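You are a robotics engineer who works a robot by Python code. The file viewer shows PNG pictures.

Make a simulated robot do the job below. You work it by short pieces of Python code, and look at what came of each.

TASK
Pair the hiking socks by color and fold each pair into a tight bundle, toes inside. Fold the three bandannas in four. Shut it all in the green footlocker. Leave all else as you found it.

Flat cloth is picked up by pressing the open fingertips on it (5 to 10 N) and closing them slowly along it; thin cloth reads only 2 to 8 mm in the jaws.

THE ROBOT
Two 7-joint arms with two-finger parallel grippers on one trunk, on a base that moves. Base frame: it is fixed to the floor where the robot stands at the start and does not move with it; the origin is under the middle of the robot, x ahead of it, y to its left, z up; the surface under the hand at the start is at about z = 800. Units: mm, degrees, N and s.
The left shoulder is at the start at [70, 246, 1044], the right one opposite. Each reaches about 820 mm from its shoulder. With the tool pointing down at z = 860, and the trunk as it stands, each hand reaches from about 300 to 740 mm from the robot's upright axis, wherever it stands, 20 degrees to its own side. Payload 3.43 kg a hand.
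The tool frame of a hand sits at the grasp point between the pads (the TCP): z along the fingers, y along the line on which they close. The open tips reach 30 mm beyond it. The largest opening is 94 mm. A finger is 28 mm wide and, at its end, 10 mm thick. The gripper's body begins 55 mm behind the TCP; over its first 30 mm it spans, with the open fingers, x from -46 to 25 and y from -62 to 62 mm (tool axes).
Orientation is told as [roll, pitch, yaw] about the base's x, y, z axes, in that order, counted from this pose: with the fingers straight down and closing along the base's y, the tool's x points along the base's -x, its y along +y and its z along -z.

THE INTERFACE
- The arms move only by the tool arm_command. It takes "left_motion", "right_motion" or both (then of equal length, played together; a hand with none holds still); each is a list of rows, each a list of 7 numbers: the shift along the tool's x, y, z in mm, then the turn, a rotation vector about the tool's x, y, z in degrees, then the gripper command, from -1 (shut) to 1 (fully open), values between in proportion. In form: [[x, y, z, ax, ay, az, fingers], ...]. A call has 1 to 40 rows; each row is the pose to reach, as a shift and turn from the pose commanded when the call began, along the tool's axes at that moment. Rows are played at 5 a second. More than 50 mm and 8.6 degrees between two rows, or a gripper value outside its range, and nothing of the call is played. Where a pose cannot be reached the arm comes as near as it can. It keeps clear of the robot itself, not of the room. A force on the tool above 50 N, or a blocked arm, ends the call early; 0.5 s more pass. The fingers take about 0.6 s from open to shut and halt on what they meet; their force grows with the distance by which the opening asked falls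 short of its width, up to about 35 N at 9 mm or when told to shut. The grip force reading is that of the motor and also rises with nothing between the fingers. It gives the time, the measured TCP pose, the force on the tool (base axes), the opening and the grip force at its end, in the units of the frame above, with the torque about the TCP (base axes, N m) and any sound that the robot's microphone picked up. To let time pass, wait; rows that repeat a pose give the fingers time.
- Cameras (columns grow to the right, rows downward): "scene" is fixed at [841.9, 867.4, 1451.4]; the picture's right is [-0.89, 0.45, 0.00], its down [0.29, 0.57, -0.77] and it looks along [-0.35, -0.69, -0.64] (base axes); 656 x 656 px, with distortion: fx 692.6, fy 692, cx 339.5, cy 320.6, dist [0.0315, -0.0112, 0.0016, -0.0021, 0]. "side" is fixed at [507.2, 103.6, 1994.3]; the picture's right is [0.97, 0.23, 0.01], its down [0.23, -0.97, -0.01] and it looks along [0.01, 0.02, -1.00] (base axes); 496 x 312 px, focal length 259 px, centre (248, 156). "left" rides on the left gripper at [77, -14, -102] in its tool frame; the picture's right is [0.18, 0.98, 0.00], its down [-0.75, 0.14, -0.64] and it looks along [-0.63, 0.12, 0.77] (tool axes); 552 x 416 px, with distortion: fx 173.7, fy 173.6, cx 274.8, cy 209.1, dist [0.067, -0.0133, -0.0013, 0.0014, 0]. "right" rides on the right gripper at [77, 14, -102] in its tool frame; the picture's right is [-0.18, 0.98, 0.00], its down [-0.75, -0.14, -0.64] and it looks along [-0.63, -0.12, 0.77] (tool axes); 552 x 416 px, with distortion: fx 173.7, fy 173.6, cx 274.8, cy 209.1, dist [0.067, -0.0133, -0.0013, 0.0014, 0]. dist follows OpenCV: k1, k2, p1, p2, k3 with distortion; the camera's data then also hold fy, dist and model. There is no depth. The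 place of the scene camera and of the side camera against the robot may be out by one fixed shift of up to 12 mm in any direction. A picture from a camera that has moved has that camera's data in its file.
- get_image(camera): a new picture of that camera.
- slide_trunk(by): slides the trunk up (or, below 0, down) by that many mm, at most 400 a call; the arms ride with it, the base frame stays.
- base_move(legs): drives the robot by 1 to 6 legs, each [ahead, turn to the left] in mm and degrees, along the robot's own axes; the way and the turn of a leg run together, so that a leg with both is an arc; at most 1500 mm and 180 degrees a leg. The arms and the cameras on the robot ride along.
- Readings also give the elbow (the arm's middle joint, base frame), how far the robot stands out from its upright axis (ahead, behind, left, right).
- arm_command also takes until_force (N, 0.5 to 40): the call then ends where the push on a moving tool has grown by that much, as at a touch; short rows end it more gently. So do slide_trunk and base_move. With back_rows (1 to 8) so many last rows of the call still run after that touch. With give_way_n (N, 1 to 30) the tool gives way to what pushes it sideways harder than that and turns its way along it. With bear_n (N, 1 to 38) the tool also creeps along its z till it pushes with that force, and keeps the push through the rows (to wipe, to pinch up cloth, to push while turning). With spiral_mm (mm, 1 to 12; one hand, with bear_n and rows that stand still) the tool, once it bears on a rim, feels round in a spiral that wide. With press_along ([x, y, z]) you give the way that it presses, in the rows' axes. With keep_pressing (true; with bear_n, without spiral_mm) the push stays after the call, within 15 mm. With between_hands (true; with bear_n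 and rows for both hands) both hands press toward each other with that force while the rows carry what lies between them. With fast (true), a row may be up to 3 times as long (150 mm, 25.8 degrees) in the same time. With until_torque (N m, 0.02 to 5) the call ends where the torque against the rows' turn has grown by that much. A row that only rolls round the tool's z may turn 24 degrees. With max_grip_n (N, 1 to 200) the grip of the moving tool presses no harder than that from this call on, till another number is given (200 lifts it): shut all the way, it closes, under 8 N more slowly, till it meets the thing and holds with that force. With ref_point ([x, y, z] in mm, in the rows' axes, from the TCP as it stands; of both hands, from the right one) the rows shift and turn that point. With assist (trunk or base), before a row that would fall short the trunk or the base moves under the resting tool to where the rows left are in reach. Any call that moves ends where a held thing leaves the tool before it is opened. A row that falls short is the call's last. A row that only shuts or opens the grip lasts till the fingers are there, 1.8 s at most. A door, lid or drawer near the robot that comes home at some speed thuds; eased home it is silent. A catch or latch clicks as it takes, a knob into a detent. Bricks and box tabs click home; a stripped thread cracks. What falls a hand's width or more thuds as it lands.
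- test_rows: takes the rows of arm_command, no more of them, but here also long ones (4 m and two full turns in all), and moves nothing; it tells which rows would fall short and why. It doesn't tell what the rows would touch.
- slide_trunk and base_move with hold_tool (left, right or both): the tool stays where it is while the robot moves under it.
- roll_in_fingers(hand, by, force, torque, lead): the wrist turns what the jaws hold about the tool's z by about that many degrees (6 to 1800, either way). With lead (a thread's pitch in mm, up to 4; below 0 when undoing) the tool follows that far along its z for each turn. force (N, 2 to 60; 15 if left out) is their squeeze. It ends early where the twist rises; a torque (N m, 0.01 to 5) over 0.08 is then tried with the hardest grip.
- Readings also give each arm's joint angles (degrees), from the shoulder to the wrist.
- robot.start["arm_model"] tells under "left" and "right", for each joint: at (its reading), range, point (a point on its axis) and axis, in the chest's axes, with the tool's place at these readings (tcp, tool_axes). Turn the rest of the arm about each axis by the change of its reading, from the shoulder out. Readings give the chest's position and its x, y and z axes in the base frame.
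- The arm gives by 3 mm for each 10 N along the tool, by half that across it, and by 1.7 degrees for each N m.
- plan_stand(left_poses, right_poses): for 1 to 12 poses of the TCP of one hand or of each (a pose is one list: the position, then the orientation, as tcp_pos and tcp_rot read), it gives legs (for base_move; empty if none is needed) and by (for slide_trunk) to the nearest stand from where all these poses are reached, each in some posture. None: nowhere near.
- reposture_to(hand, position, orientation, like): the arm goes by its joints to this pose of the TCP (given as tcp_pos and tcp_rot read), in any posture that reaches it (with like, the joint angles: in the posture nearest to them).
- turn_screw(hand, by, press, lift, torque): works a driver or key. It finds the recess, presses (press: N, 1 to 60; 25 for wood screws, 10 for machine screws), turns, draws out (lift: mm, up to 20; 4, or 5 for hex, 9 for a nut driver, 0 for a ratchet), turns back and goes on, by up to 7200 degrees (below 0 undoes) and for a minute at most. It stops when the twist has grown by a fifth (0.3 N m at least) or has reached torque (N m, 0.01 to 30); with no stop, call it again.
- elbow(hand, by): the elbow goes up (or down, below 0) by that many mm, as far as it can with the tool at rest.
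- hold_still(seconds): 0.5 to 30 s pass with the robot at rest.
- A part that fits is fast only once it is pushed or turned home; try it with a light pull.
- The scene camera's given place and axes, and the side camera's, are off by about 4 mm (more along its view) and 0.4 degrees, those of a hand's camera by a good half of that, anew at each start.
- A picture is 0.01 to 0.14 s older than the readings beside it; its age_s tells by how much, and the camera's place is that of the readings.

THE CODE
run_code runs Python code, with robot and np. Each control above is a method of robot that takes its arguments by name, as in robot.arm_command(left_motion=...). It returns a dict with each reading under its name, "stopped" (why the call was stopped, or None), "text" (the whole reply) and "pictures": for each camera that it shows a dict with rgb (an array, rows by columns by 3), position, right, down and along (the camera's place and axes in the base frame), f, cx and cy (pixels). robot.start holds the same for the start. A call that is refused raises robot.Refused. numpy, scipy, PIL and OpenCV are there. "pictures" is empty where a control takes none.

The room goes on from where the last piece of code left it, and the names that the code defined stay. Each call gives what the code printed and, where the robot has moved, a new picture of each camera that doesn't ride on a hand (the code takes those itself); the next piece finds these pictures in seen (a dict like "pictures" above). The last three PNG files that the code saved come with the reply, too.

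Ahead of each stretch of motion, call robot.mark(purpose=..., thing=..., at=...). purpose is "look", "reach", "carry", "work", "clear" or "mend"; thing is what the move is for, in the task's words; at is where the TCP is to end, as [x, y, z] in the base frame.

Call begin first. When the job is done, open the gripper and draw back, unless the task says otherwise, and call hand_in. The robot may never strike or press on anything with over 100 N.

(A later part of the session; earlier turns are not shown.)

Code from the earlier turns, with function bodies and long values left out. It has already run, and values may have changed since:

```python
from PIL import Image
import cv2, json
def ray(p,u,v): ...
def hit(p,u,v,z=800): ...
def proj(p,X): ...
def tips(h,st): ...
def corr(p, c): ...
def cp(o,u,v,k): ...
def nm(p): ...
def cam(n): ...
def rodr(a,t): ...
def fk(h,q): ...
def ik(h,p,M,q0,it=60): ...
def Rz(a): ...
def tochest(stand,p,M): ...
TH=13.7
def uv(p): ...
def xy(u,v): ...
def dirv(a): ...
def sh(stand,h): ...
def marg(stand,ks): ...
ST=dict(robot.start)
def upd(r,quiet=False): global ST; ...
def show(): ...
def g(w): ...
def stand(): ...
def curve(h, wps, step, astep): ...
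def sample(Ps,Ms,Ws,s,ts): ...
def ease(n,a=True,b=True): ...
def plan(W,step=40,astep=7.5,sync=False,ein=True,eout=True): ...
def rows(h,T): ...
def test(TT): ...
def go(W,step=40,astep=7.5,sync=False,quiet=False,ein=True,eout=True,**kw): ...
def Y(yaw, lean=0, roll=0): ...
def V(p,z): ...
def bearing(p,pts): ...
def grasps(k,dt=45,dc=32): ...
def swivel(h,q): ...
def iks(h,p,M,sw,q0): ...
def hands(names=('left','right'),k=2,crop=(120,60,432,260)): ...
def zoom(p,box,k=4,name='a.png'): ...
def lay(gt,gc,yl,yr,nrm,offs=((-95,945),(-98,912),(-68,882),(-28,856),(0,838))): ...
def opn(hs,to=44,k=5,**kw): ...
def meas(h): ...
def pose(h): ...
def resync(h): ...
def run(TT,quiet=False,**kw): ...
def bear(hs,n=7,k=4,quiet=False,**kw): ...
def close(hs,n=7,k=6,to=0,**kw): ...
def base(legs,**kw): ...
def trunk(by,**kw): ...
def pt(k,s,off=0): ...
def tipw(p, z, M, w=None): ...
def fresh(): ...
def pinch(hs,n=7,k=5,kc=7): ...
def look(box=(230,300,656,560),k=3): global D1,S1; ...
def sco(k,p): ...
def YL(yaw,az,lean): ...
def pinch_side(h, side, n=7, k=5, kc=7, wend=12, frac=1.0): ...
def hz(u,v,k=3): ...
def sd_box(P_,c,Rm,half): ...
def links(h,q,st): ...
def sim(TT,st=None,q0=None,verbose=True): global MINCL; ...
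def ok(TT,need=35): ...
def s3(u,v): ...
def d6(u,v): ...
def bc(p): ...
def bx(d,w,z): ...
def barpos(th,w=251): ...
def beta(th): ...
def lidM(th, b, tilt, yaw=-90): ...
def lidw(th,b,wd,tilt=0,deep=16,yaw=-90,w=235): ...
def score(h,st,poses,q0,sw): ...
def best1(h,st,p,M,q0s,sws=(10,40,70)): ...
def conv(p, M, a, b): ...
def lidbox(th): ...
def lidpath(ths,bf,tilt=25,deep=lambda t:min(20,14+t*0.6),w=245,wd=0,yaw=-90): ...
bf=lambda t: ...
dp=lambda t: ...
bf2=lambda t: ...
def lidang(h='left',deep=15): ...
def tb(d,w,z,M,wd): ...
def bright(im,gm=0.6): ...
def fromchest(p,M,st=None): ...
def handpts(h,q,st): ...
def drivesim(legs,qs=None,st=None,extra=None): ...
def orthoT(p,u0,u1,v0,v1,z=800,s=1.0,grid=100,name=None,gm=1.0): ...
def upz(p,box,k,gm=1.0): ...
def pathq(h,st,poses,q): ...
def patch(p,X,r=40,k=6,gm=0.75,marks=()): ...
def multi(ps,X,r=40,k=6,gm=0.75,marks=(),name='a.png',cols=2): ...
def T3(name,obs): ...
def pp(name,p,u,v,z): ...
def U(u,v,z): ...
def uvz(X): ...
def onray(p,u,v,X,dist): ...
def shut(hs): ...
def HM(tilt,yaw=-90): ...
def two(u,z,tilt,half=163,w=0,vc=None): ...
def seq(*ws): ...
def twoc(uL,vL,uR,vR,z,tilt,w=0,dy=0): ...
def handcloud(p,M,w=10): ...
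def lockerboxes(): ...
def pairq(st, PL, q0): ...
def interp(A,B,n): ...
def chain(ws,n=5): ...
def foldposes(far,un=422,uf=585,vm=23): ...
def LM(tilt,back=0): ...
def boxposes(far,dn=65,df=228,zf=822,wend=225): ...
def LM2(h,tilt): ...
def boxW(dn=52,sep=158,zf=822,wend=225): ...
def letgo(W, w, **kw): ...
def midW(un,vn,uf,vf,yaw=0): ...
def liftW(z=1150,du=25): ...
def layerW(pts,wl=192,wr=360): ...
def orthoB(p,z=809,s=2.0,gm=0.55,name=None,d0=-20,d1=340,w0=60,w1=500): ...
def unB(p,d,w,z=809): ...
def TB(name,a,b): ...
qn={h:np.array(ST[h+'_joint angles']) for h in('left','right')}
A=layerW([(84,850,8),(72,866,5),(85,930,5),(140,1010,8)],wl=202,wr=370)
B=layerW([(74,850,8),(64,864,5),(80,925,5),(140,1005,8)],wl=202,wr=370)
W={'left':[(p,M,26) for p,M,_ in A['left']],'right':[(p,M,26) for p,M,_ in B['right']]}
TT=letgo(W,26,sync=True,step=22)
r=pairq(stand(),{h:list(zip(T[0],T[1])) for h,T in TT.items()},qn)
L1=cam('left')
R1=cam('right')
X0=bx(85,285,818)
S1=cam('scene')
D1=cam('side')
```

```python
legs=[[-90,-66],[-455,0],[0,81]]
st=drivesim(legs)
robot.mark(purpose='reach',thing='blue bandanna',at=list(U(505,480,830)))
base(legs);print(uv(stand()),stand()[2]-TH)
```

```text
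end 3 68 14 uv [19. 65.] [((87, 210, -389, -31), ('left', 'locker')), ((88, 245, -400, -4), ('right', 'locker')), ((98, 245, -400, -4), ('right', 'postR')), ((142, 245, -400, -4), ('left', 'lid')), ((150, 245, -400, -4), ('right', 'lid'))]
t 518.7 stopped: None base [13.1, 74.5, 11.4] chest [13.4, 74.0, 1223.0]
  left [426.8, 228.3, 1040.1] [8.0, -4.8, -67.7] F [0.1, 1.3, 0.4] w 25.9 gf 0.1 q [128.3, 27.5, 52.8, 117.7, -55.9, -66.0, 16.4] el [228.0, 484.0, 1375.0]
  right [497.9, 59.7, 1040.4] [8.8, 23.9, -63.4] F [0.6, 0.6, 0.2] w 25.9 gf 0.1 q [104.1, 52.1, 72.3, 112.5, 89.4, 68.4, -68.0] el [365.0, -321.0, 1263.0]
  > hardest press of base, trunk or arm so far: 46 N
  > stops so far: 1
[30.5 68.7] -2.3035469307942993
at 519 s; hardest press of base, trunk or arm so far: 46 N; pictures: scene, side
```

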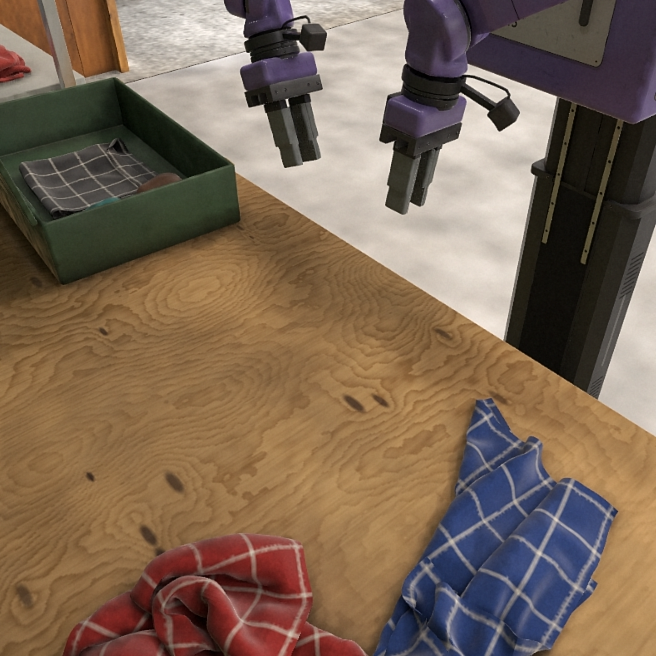

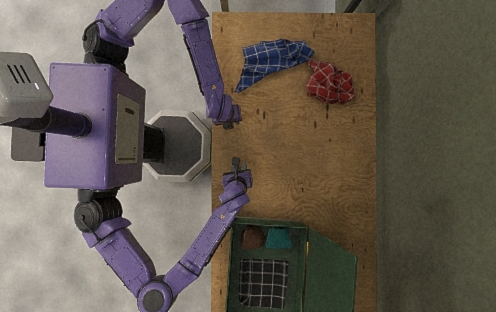

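```python
W={'left':[tipw(xy(460,350),950,HM(20,-86),34),tipw(xy(468,470),868,HM(32,-88),34)]}
TT=plan(W)
if ok(TT,30):
    run(TT)
    L1=cam('left');S1=cam('scene');D1=cam('side')
    X0=U(505,480,810)
    Image.fromarray(np.hstack([patch(L1,X0,r=60,k=6,gm=0.6),patch(S1,X0,r=40,k=9,gm=0.6)])).save('a.png')
```

```text
left n 12 maxerr 0.3 qend [ 137.  126.   25.  127. -118.  -67.  -47.] qmin [ 129.   30.   17.  120. -118.  -84.  -47.] qmax [147. 126.  51. 137. -58. -66.  16.] clear postL 133 elbow end [-104.  546. 1086.]
TEST every row is in reach
t 521.6 stopped: None base [13.1, 74.5, 11.4] chest [13.4, 74.5, 1223.1]
  left [327.9, 563.7, 893.4] [31.9, -1.2, -74.8] F [0.1, 0.7, 0.0] w 33.5 gf 0.0 q [134.0, 123.4, 25.5, 127.0, -118.5, -64.8, -45.3] el [-102.0, 556.0, 1101.0]
  right [497.9, 60.0, 1040.4] [8.8, 23.9, -63.5] F [-0.1, -0.6, -0.2] w 25.9 gf 0.1 q [104.1, 52.1, 72.3, 112.5, 89.4, 68.4, -68.0] el [364.0, -322.0, 1263.0]
  > left joints allow a turn about the tool's z of: [140.0, -230.0]
  > hardest press of base, trunk or arm so far: 46 N
  > stops so far: 1
at 522 s; hardest press of base, trunk or arm so far: 46 N; pictures: scene, side, a.png
```

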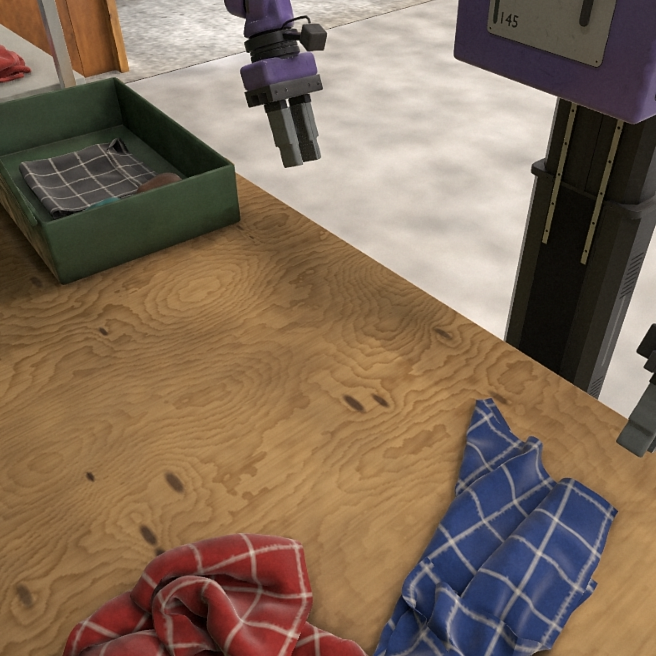

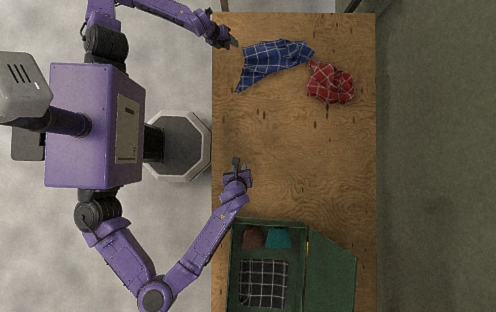

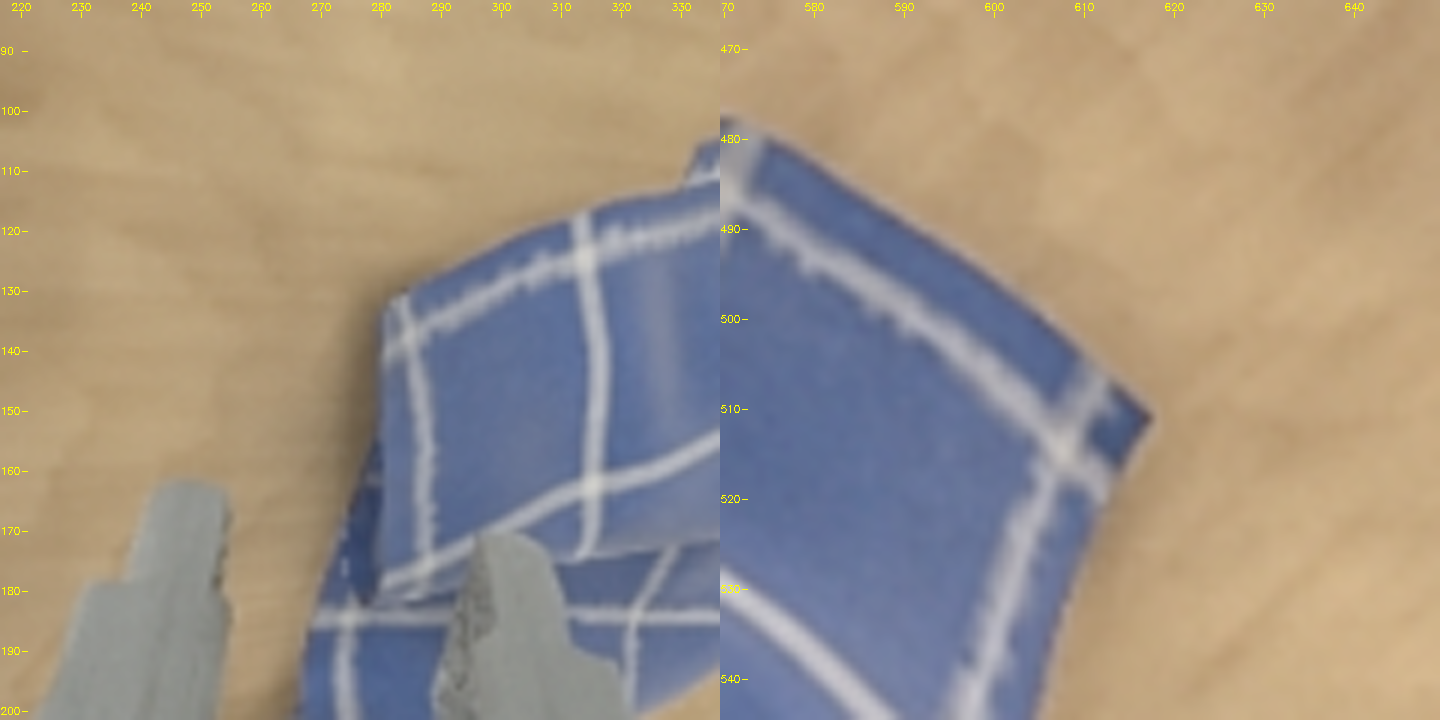

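```python
T3('tip',[(L1,280.5,132.5),(S1,617.5,511)]);T3('cross',[(L1,285,137),(S1,608,515)]);T3('front cross',[(L1,286.5,175.5),(S1,571,487)]);T3('side cross',[(L1,314,124),(S1,595,552)]);T3('in cross',[(L1,315,163),(S1,556,519)])
for uvp in((272,172),(267,195)): print(uvz(hit(L1,*uvp,801)))
```

```text
tip uv [506. 490.] z 810.2 [1.0, 1.0]
cross uv [516. 485.] z 807.5 [0.4, 0.4]
front cross uv [524. 441.] z 819.4 [0.2, 0.2]
side cross uv [560. 499.] z 801.8 [0.1, 0.1]
in cross uv [570. 454.] z 818.6 [0.1, 0.1]
[514. 436. 801.]
[514. 397. 801.]
at 522 s; hardest press of base, trunk or arm so far: 46 N; pictures: none, as the robot has not moved
```

```python
Mg=YL(TH-83,TH+187,58)
W={'left':[tipw(xy(478,467),835,Mg,30),tipw(xy(497,469),823.5,Mg,30),tipw(xy(539,474),823,Mg,30)]}
TT=plan(W,step=16)
b,rb=handcloud(TT['left'][0][-1],Mg,30);print((b[:,2]-rb).round(0))
if ok(TT,25):
    robot.mark(purpose='reach',thing='corner of the blue bandanna',at=list(W['left'][-1][0]))
    run(TT)
    L1=cam('left');S1=cam('scene')
    X0=U(525,474,820)
    Image.fromarray(np.hstack([patch(L1,X0,r=60,k=6,gm=0.6),patch(S1,X0,r=60,k=6,gm=0.6)])).save('a.png')
```

```text
[797. 810. 826. 831. 844. 860. 817. 832. 855. 870. 893. 908. 857. 870. 871. 893. 868. 885.]
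left n 10 maxerr 12.5 qend [ 150.  144.    9.  112. -161.  -34.  -50.] qmin [ 134.  128.    9.  112. -161.  -60.  -50.] qmax [ 150.  144.   24.  128. -128.  -31.  -46.] clear table 60 elbow end [ -89.  482. 1008.]
TEST left hand would fall short: row 5, 6, 7 (row 5: joint 2, 5 at its end (1 is at the shoulder); short by 11.0 mm and 2.0 degrees; another posture of the arm reaches the last pose; with assist the robot looks for a place from which the rows are in reach)
NOT RUN 60.228239676405906
at 522 s; hardest press of base, trunk or arm so far: 46 N; pictures: scene, side
```

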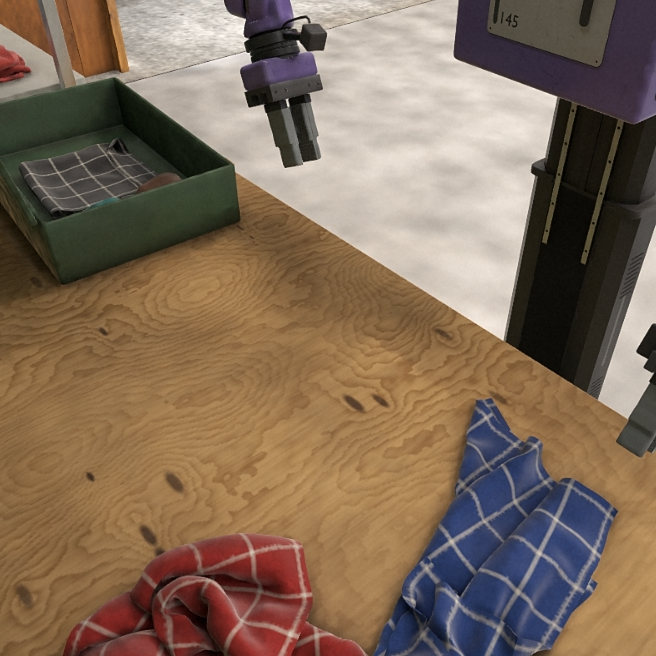

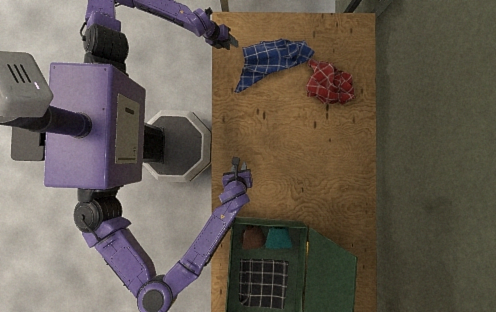

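```python
def under(u,v,t,az,w=30,z0=801.8):
    # (u,v): place of the lower finger's inner tip edge
    M=YL(TH+az-90,TH+az+180,t);n=np.r_[np.cos(np.radians(t))*dirv(TH+az),np.sin(np.radians(t))]
    c=U(u,v,z0+10*np.sin(np.radians(t)))+n*w/2
    return (c-30*M[:,2],M,w)
W={'left':[under(482,467,42,5,z0=818),under(497,469,47,5),under(516,471,53,5),under(532,473,57,5)]}
TT=plan(W,step=14)
if ok(TT,25):
    robot.mark(purpose='reach',thing='corner of the blue bandanna',at=list(W['left'][-1][0]))
    run(TT)
    L1=cam('left');S1=cam('scene')
    X0=U(525,474,820)
    Image.fromarray(np.hstack([patch(L1,X0,r=60,k=6,gm=0.6),patch(S1,X0,r=60,k=6,gm=0.6)])).save('a.png')
```

```text
left n 9 maxerr 0.5 qend [ 150.  143.    8.  112. -161.  -33.  -50.] qmin [ 135.  124.    8.  112. -161.  -63.  -50.] qmax [ 150.  143.   23.  127. -122.  -33.  -42.] clear table 60 elbow end [ -88.  488. 1011.]
TEST every row is in reach
t 523.9 stopped: None base [13.1, 74.5, 11.4] chest [13.3, 74.5, 1222.9]
  left [388.7, 580.1, 839.0] [57.1, -0.1, -71.4] F [-0.1, 0.9, -0.3] w 30.6 gf 0.1 q [149.7, 140.7, 7.1, 111.9, -162.9, -32.7, -46.9] el [-88.0, 495.0, 1017.0]
  right [497.8, 59.9, 1040.4] [8.8, 23.9, -63.5] F [0.2, -0.6, -0.3] w 25.9 gf 0.0 q [104.1, 52.1, 72.3, 112.5, 89.4, 68.4, -68.0] el [364.0, -322.0, 1263.0]
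  > left joints allow a turn about the tool's z of: [130.0, -230.0]
  > hardest press of base, trunk or arm so far: 46 N
  > stops so far: 1
at 524 s; hardest press of base, trunk or arm so far: 46 N; pictures: scene, side, a.png
```

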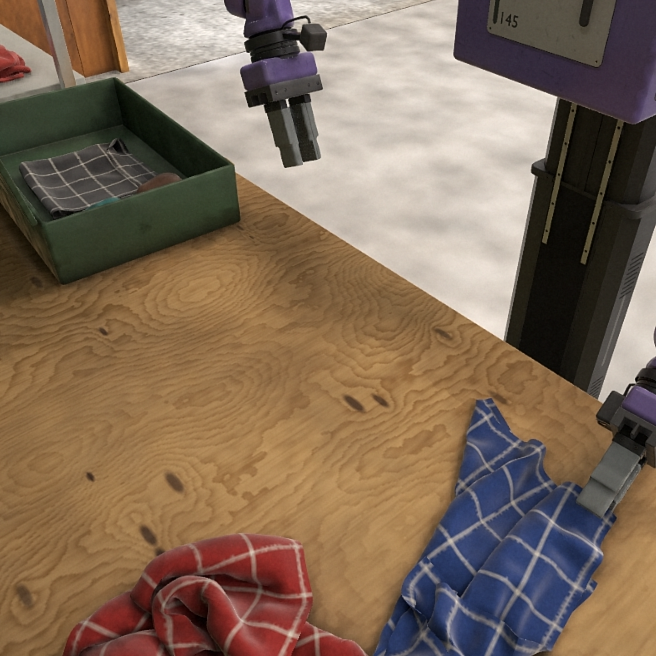

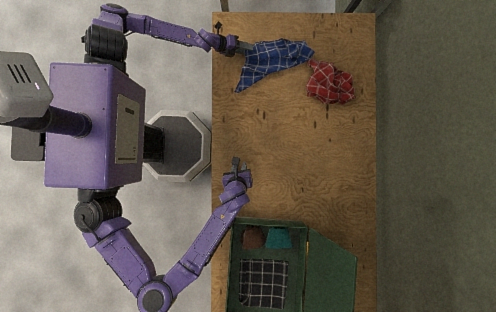

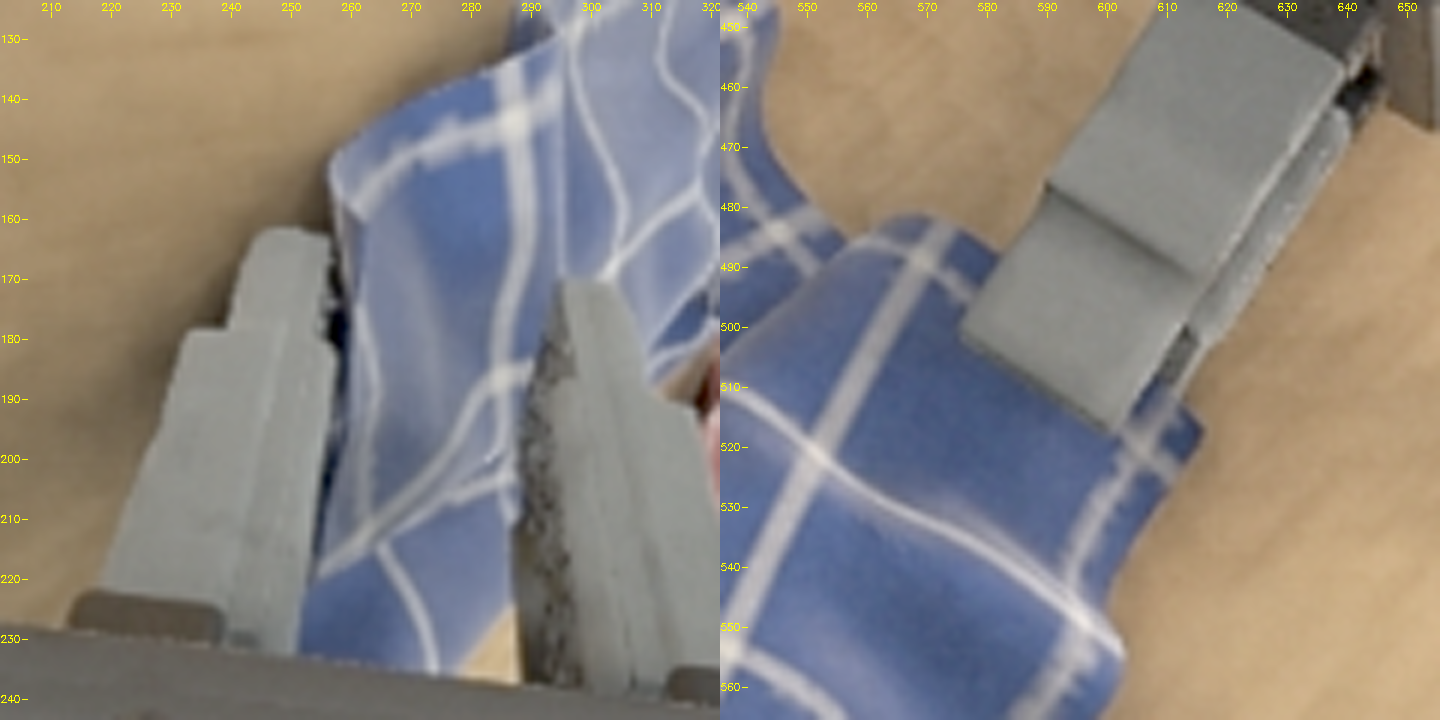

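```python
shut(['left'])
W={'left':[tipw(xy(560,465),900,YL(TH-85,TH+185,42),0),tipw(xy(590,420),1080,YL(TH-88,TH+170,22),0),tipw(xy(560,270),1290,Y(TH-88,-28),0),(U(520,135,1410),Y(TH-85,-42),0)],
   'right':[(U(470,-110,1060),Y(TH-100,55),55),(U(440,-110,1070),Y(TH-110,72),55)]}
TT=plan(W,step=36)
if ST['left_grip_width']>0.8 and ok(TT,30):
    robot.mark(purpose='carry',thing='blue bandanna',at=list(W['left'][-1][0]))
    run(TT)
```

```text
t 524.4 [('left', 1.8, 34.4)] None
left n 22 maxerr 0.1 qend [156.  31.  48.  79.  19. -89. -23.] qmin [ 151.   31.    6.   77. -157. -104.  -45.] qmax [165. 137.  48. 119.  19. -40. -23.] clear table 80 elbow end [ 129.  479. 1454.]
right n 22 maxerr 0.5 qend [ 82.  88.  80. 130. 147.  33. -93.] qmin [ 82.  53.  73. 112.  90.  33. -93.] qmax [104.  88.  80. 130. 147.  68. -68.] clear locker 172 elbow end [ 222. -429. 1213.]
TEST every row is in reach
t 529.9 stopped: None base [13.1, 74.5, 11.4] chest [13.2, 74.3, 1222.9]
  left [473.1, 254.4, 1410.3] [0.2, -42.2, -71.5] F [1.0, 1.2, 0.0] w 1.8 gf 34.9 q [156.2, 30.7, 48.6, 79.5, 18.8, -89.0, -23.5] el [128.0, 480.0, 1453.0]
  right [453.4, -2.9, 1069.7] [0.2, 72.2, -96.0] F [1.0, -0.1, -0.1] w 54.7 gf 0.0 q [83.1, 88.5, 78.8, 130.2, 147.2, 33.0, -94.3] el [222.0, -429.0, 1213.1]
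  > left joints allow a turn about the tool's z of: [210.0, -210.0]
  > right joints allow a turn about the tool's z of: [260.0, -80.0]
  > hardest press of base, trunk or arm so far: 46 N
  > stops so far: 1
at 530 s; hardest press of base, trunk or arm so far: 46 N; pictures: scene, side
```

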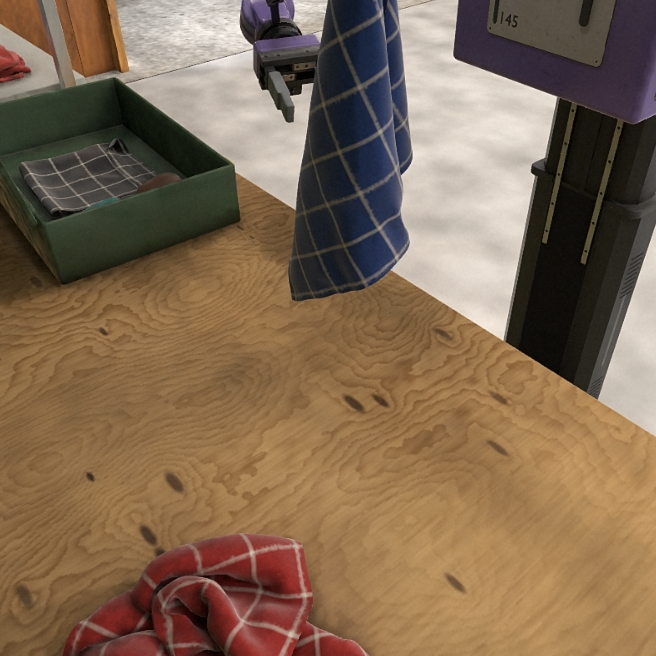

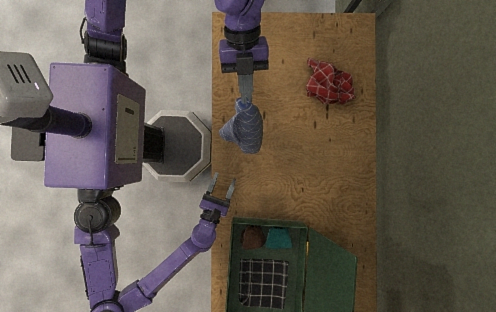

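```python
def four(X0,r=60):
    global L1,R1,S1,D1
    L1=cam('left');S1=cam('scene');D1=cam('side');R1=cam('right')
    Image.fromarray(np.hstack([cv2.resize(bright(R1['rgb'][0:260,130:410],0.65),None,fx=2.7,fy=2.7,interpolation=cv2.INTER_CUBIC)[:700],patch(D1,X0,r=35,k=10)])).save('a.png')
    u,v=proj(S1,X0);u=int(u)
    Image.fromarray(bright(zoom(S1,(max(0,u-130),0,min(656,u+130),380),3,None),0.65)).save('z.png')
four(U(520,110,1050))
```

```text
at 532 s; hardest press of base, trunk or arm so far: 46 N; pictures: a.png, z.png
```

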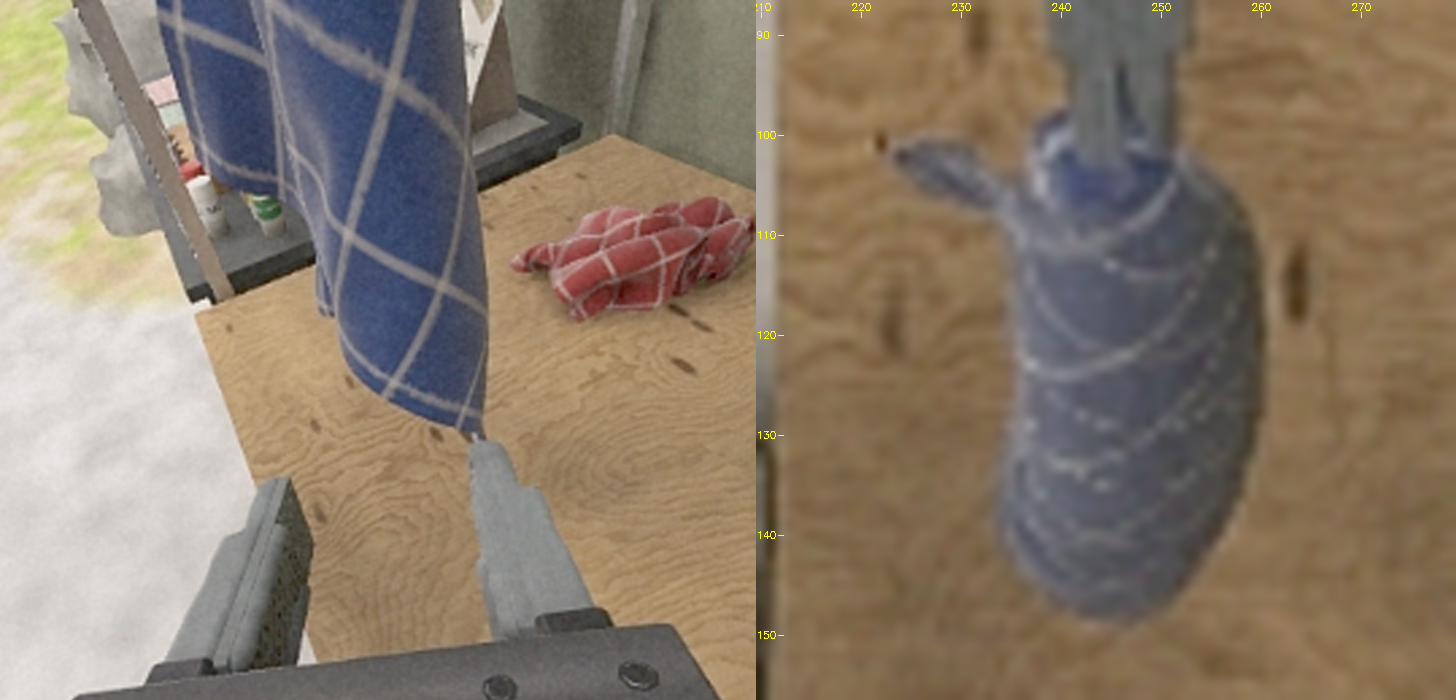

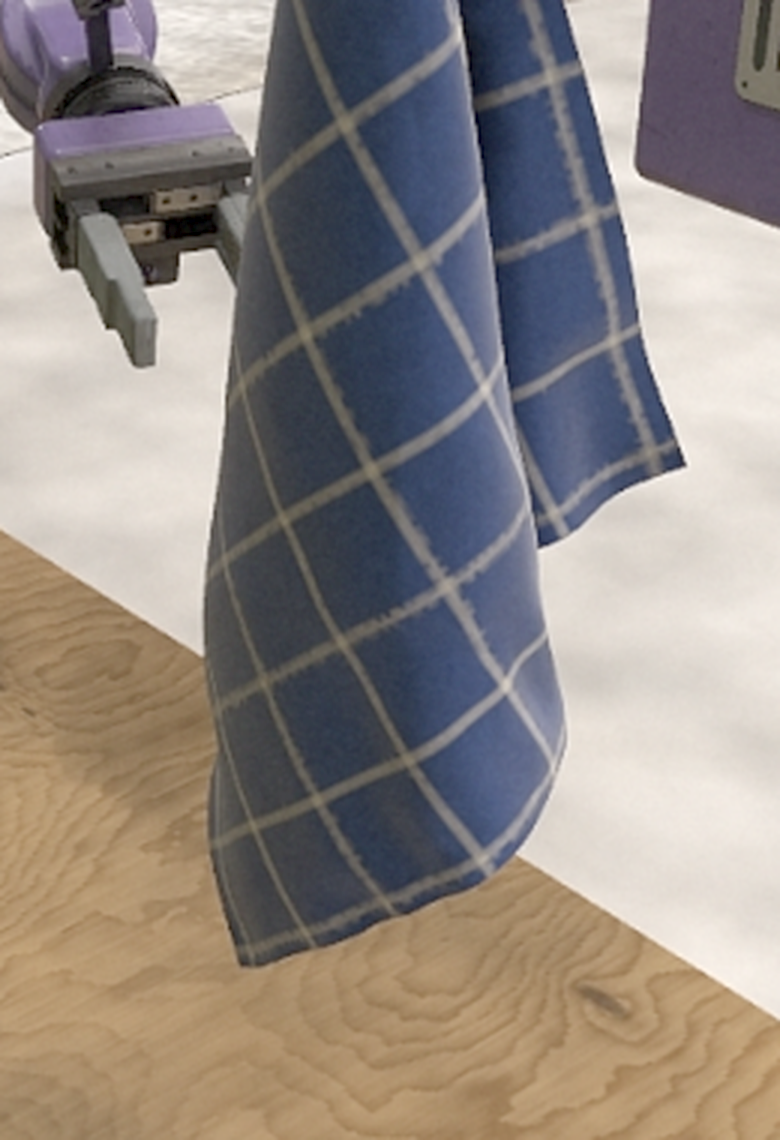

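```python
X=T3('side corner',[(R1,206,68.5),(D1,222.5,101.5)]);print(proj(S1,X))
Image.fromarray(cv2.resize(bright(L1['rgb'][0:240,130:410],0.65),None,fx=3,fy=3,interpolation=cv2.INTER_CUBIC)).save('b.png')
W={'left':[tipw(xy(535,112),1392,Y(TH,-42),0)],'right':[(U(420,-90,1060),Y(TH-118,78),52)]}
TT=plan(W,astep=6)
if ok(TT,30):
    robot.mark(purpose='reach',thing='second corner of the blue bandanna',at=list(W['right'][-1][0]))
    run(TT)
```

```text
side corner uv [442. 180.] z 1073.6 [4.1, 4.1]
(array(464.8), array(167.2))
left n 16 maxerr 0.4 qend [167.  19.  56.  92. -32. -86.  84.] qmin [157.  19.  42.  81. -32. -87. -22.] qmax [167.  31.  56.  96.  18. -68.  84.] clear postL 223 elbow end [  97.  413. 1494.]
right n 16 maxerr 0.7 qend [ 143.   94.   11.  138.  161.   17. -105.] qmin [  80.   89.   11.  130.  147.   17. -105.] qmax [143.  94.  79. 138. 161.  32. -94.] clear locker 170 elbow end [ 201. -434. 1193.]
TEST every row is in reach
t 539.0 stopped: None base [13.1, 74.5, 11.4] chest [13.3, 74.4, 1223.8]
  left [473.8, 231.3, 1414.5] [-0.2, -41.9, 13.7] F [0.2, 1.4, -0.6] w 1.8 gf 35.0 q [165.9, 19.5, 57.5, 92.2, -32.5, -87.1, 85.4] el [101.0, 418.0, 1493.0]
  right [429.0, 11.9, 1060.2] [-0.6, 77.9, -104.7] F [0.0, 0.4, 0.4] w 51.8 gf 0.1 q [139.2, 93.0, 14.7, 137.9, 164.7, 17.5, -108.5] el [204.0, -434.0, 1199.0]
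  > left joints allow a turn about the tool's z of: [310.0, -90.0]
  > right joints allow a turn about the tool's z of: [280.0, -100.0]
  > hardest press of base, trunk or arm so far: 46 N
  > stops so far: 1
at 539 s; hardest press of base, trunk or arm so far: 46 N; pictures: scene, side, b.png
```

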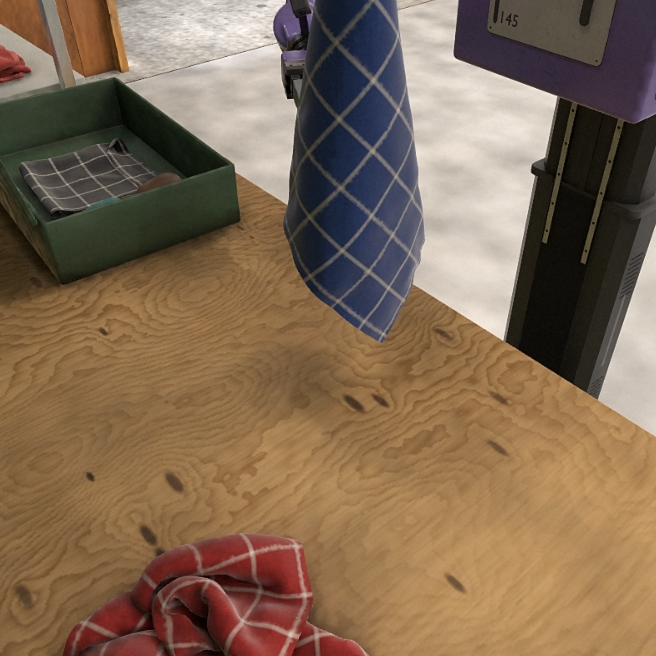

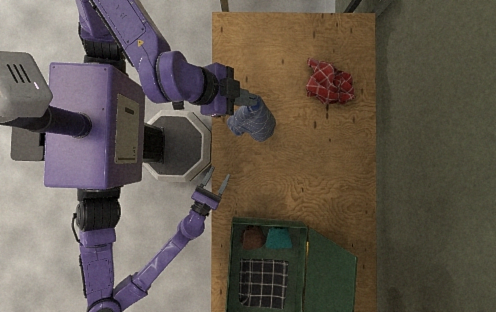

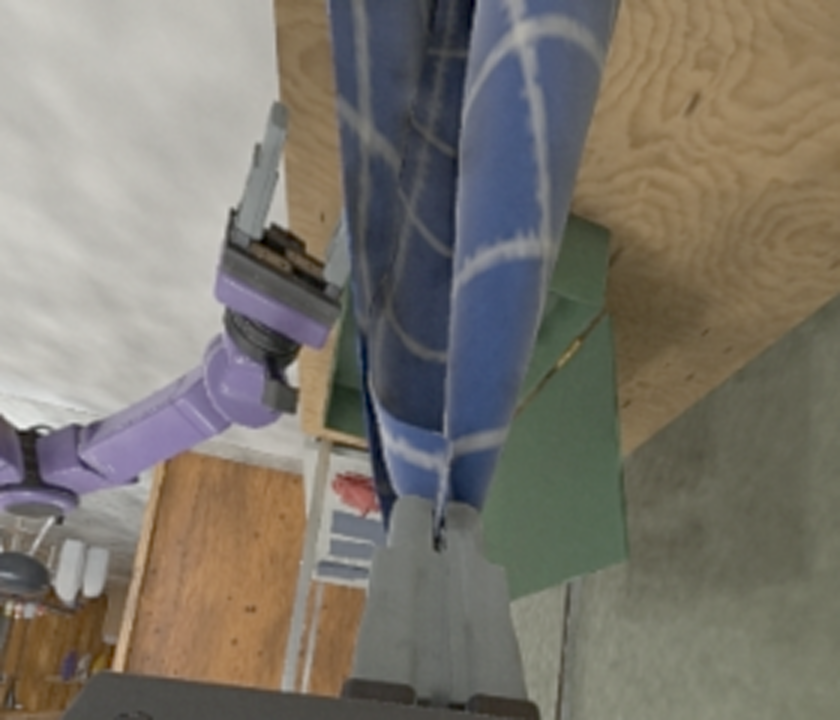

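```python
four(U(500,70,1030))
```

```text
at 539 s; hardest press of base, trunk or arm so far: 46 N; pictures: a.png, z.png
```

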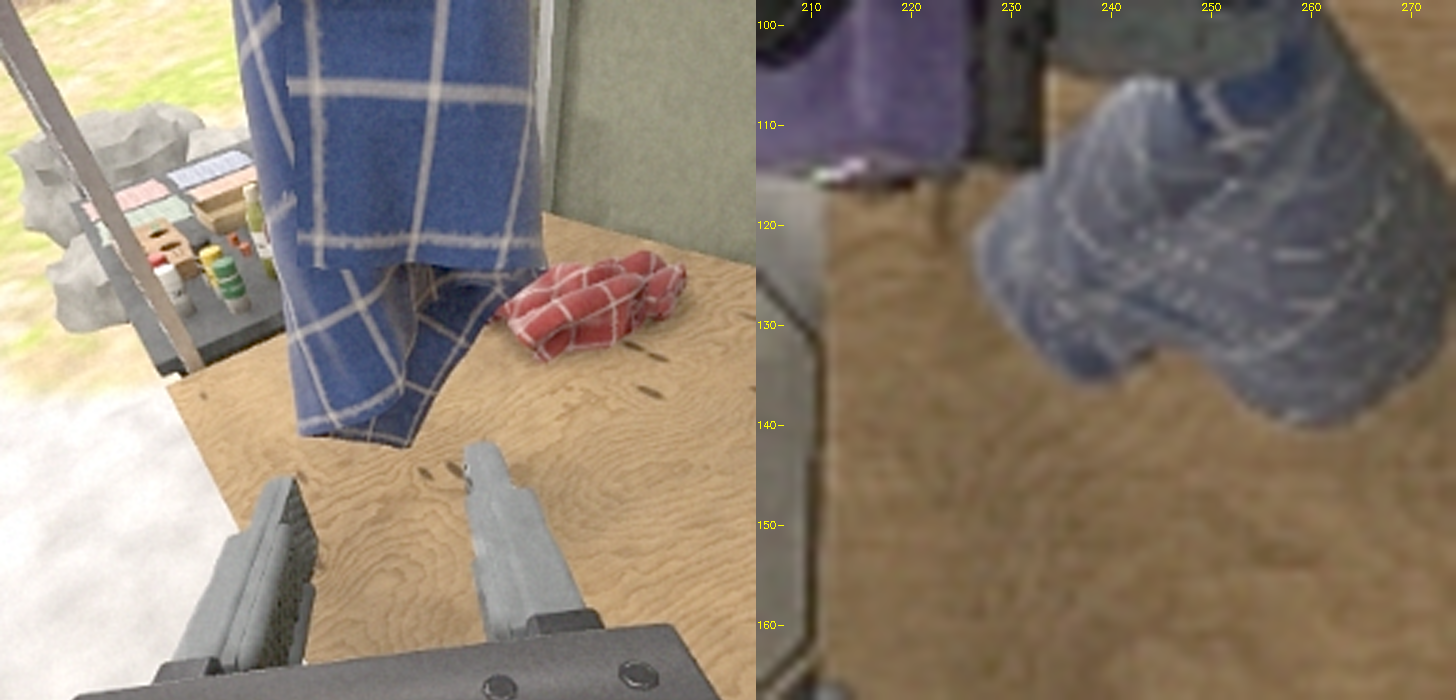

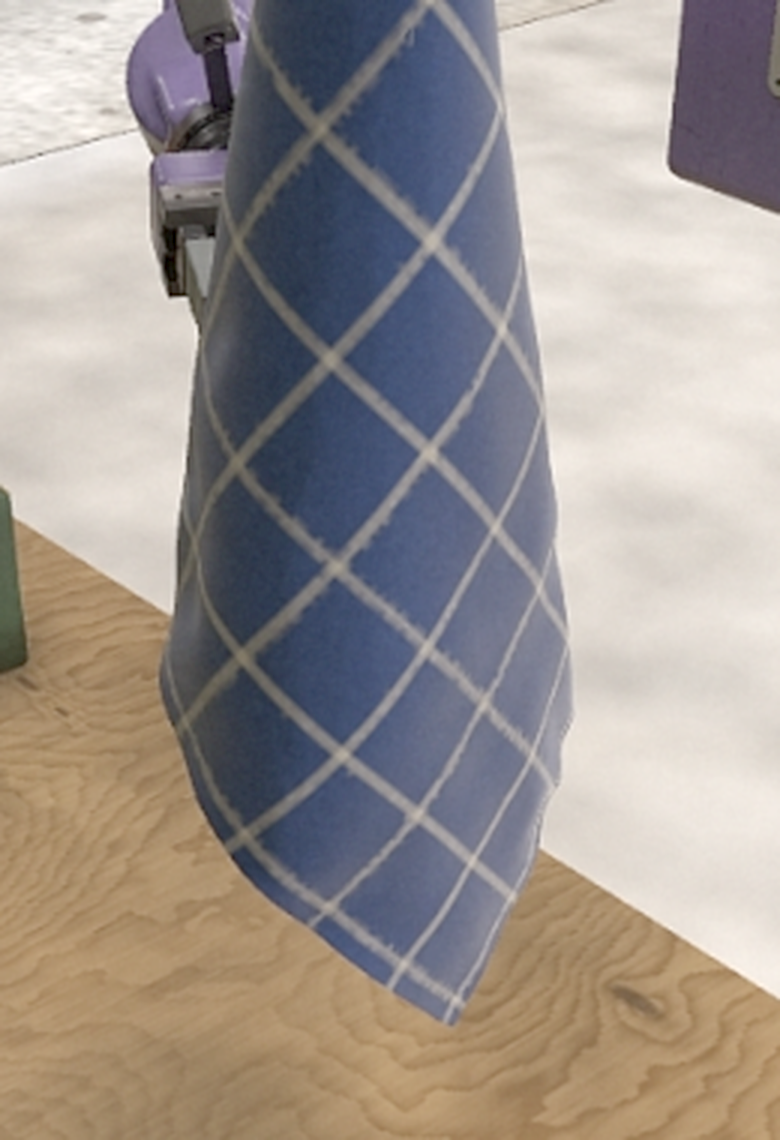

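```python
L1=cam('left');S1=cam('scene');D1=cam('side');R1=cam('right')
p,M=meas('left');tipL=p+30*M[:,2]
for dist in(385,400):
    print([uvz(x) for x in onray(R1,240.4,98.5,tipL,dist)])
for px_ in((240.4,98.5),(283,97),(330,98)):
    for t in(180,210,240,270):
        d=ray(R1,*px_);X=R1['position']+d/np.linalg.norm(d)*t;print(px_,t,uvz(X),np.round(proj(D1,X),0))
Image.fromarray(np.hstack([cv2.resize(bright(R1['rgb'][0:200,190:370],0.65),None,fx=4.5,fy=4.5,interpolation=cv2.INTER_CUBIC),cv2.resize(bright(L1['rgb'][0:200,190:370],0.65),None,fx=4.5,fy=4.5,interpolation=cv2.INTER_CUBIC)])).save('a.png')
Image.fromarray(patch(D1,U(510,90,1060),r=30,k=16,gm=0.8)).save('b.png')
```

```text
[array([ 400., -159., 1155.]), array([ 515.,  228., 1026.])]
[array([ 393., -183., 1162.]), array([ 522.,  252., 1018.])]
(240.4, 98.5) 180 [ 445.   -6. 1104.] [224. 154.]
(240.4, 98.5) 210 [ 454.   22. 1094.] [226. 146.]
(240.4, 98.5) 240 [ 462.   49. 1085.] [229. 138.]
(240.4, 98.5) 270 [ 470.   76. 1076.] [231. 131.]
(283, 97) 180 [ 478.  -21. 1097.] [233. 158.]
(283, 97) 210 [ 491.    3. 1087.] [237. 151.]
(283, 97) 240 [ 504.   28. 1077.] [241. 144.]
(283, 97) 270 [ 518.   53. 1067.] [245. 137.]
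(330, 98) 180 [ 508.  -46. 1091.] [242. 165.]
(330, 98) 210 [ 526.  -25. 1080.] [247. 159.]
(330, 98) 240 [ 545.   -4. 1069.] [252. 153.]
(330, 98) 270 [ 563.   17. 1058.] [257. 148.]
at 539 s; hardest press of base, trunk or arm so far: 46 N; pictures: a.png, b.png
```

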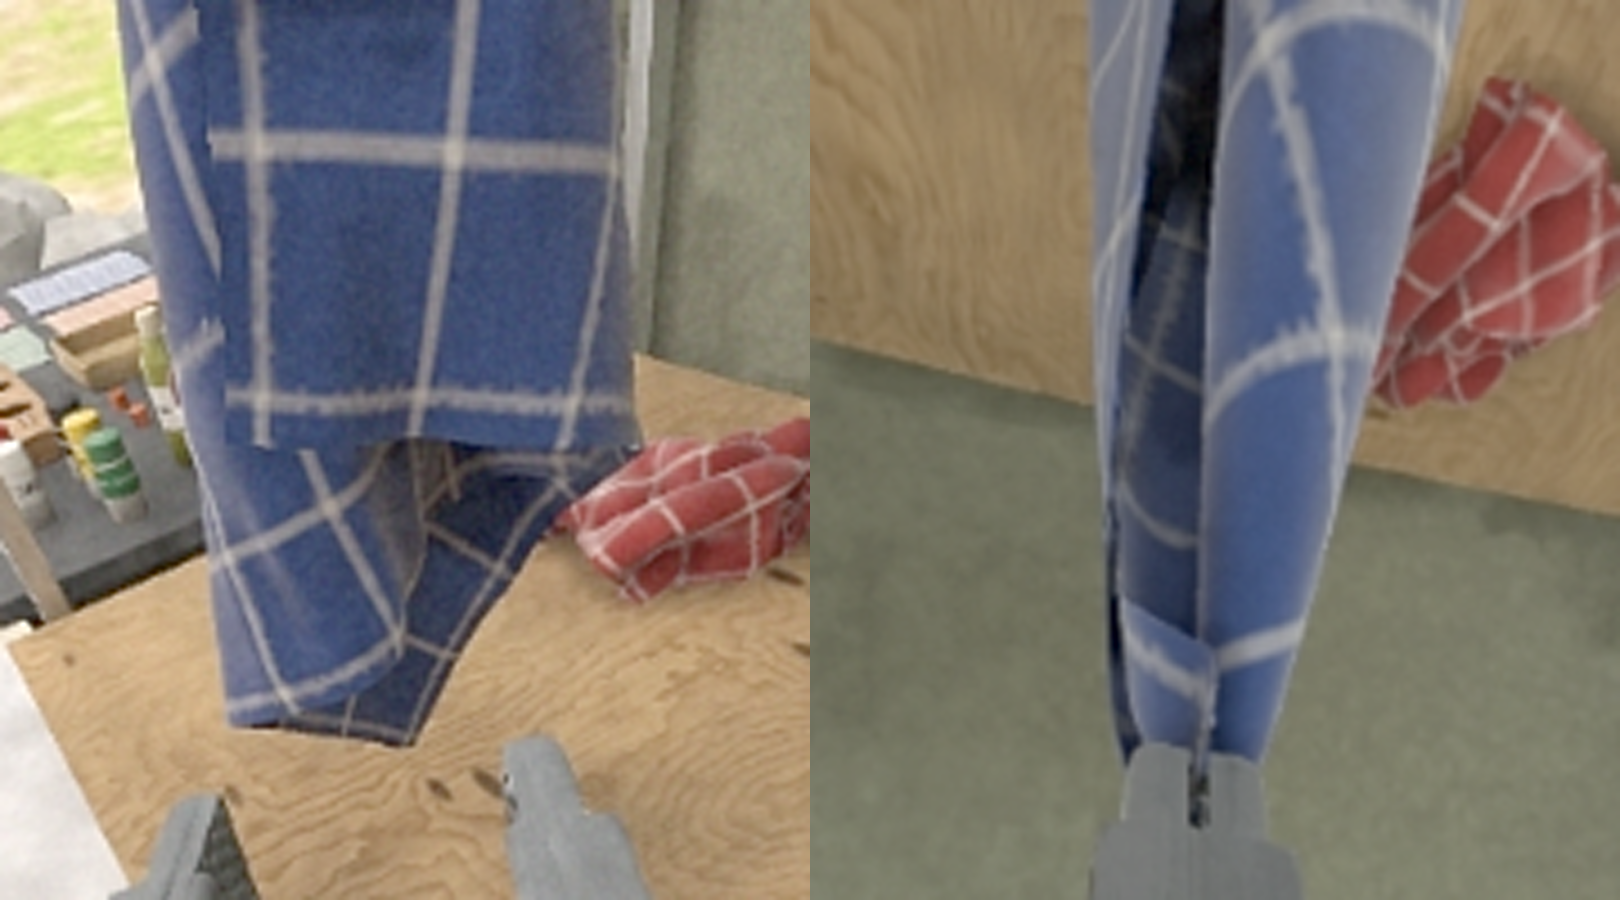

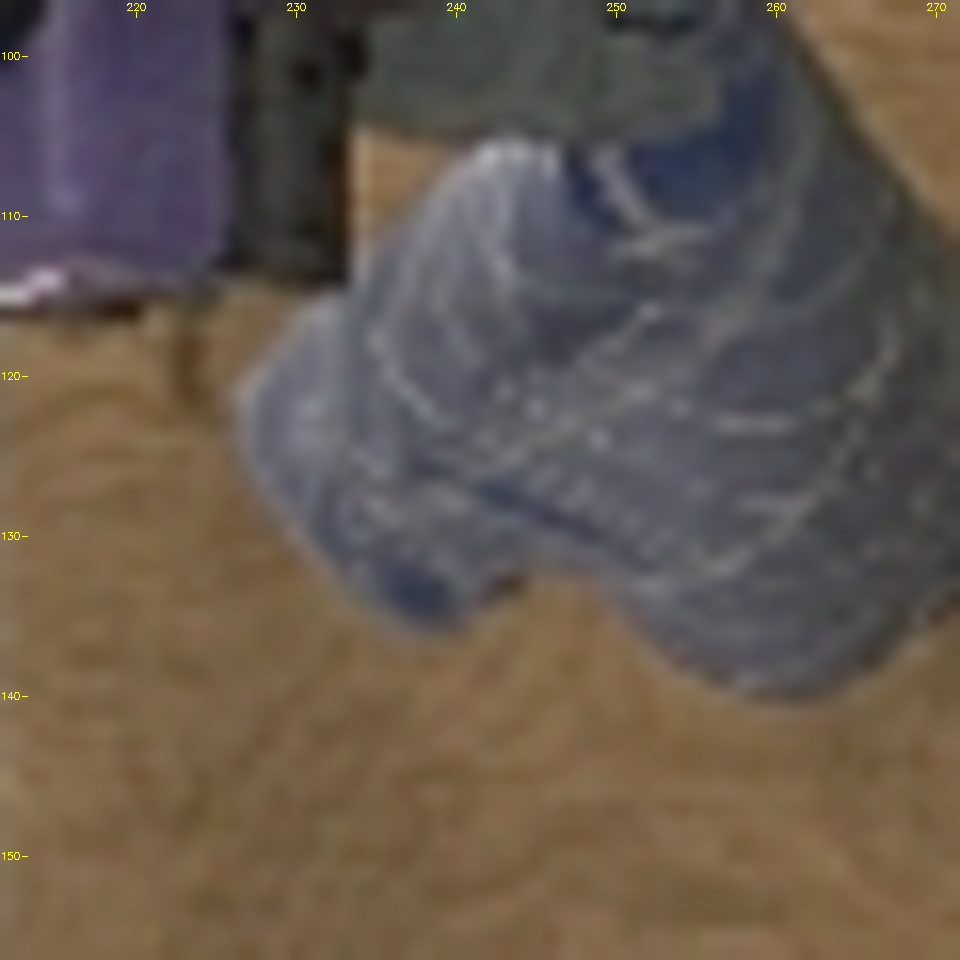

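```python
ML=Y(TH+5,-42)
W={'left':[tipw(xy(505,5),1365,Y(TH+3,-42),0),tipw(xy(508,15),1325,ML,0),tipw(xy(530,95),1240,ML,0),tipw(xy(560,195),1130,Y(TH+5,-36),0),tipw(xy(590,290),1030,Y(TH+5,-28),0),tipw(xy(615,375),955,Y(TH+5,-20),0)],
   'right':[(U(420,-175,1075),Y(TH-105,58),48),(U(425,-185,1070),Y(TH-100,45),44),tipw(xy(430,-160),1020,YL(TH-95,TH+235,32),40),tipw(xy(430,-120),990,YL(TH-92,TH+200,28),36),tipw(xy(430,-60),960,HM(28),34),tipw(xy(430,0),940,HM(28),34)]}
TT=plan(W,sync=True,step=30)
if ok(TT,30):
    robot.mark(purpose='work',thing='blue bandanna (lay out to free a corner)',at=list(W['left'][-1][0]))
    run(TT)
    L1=cam('left');S1=cam('scene');D1=cam('side');R1=cam('right')
    orthoT(S1,380,720,-100,400,z=815,s=2.2,grid=50,name='a.png',gm=0.7)
    Image.fromarray(cv2.resize(bright(R1['rgb'][0:260,60:490],0.7),None,fx=2.5,fy=2.5,interpolation=cv2.INTER_CUBIC)).save('b.png')
```

```text
left n 26 maxerr 0.3 qend [133.  44.  22. 103. -70. -45.  64.] qmin [133.   1.  21.  84. -78. -88.  64.] qmax [166.  44.  61. 122. -27. -45. 103.] clear postL 138 elbow end [ 169.  553. 1352.]
right n 26 maxerr 16.0 qend [ 58.  35.  99. 132.  -7. 122. -46.] qmin [ 54.  35.  28. 125.  -7.  23. -95.] qmax [129. 101. 112. 141. 148. 122. -44.] clear locker 169 elbow end [ 371. -252. 1093.]
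TEST right hand would fall short: row 15, 16, 17, 18 (row 15: joint 4 at its end (1 is at the shoulder); short by 9.0 mm and 3.0 degrees; another posture of the arm reaches the last pose; with assist the robot looks for a place from which the rows are in reach)
NOT RUN 137.8501963674842
at 539 s; hardest press of base, trunk or arm so far: 46 N; pictures: scene, side
```

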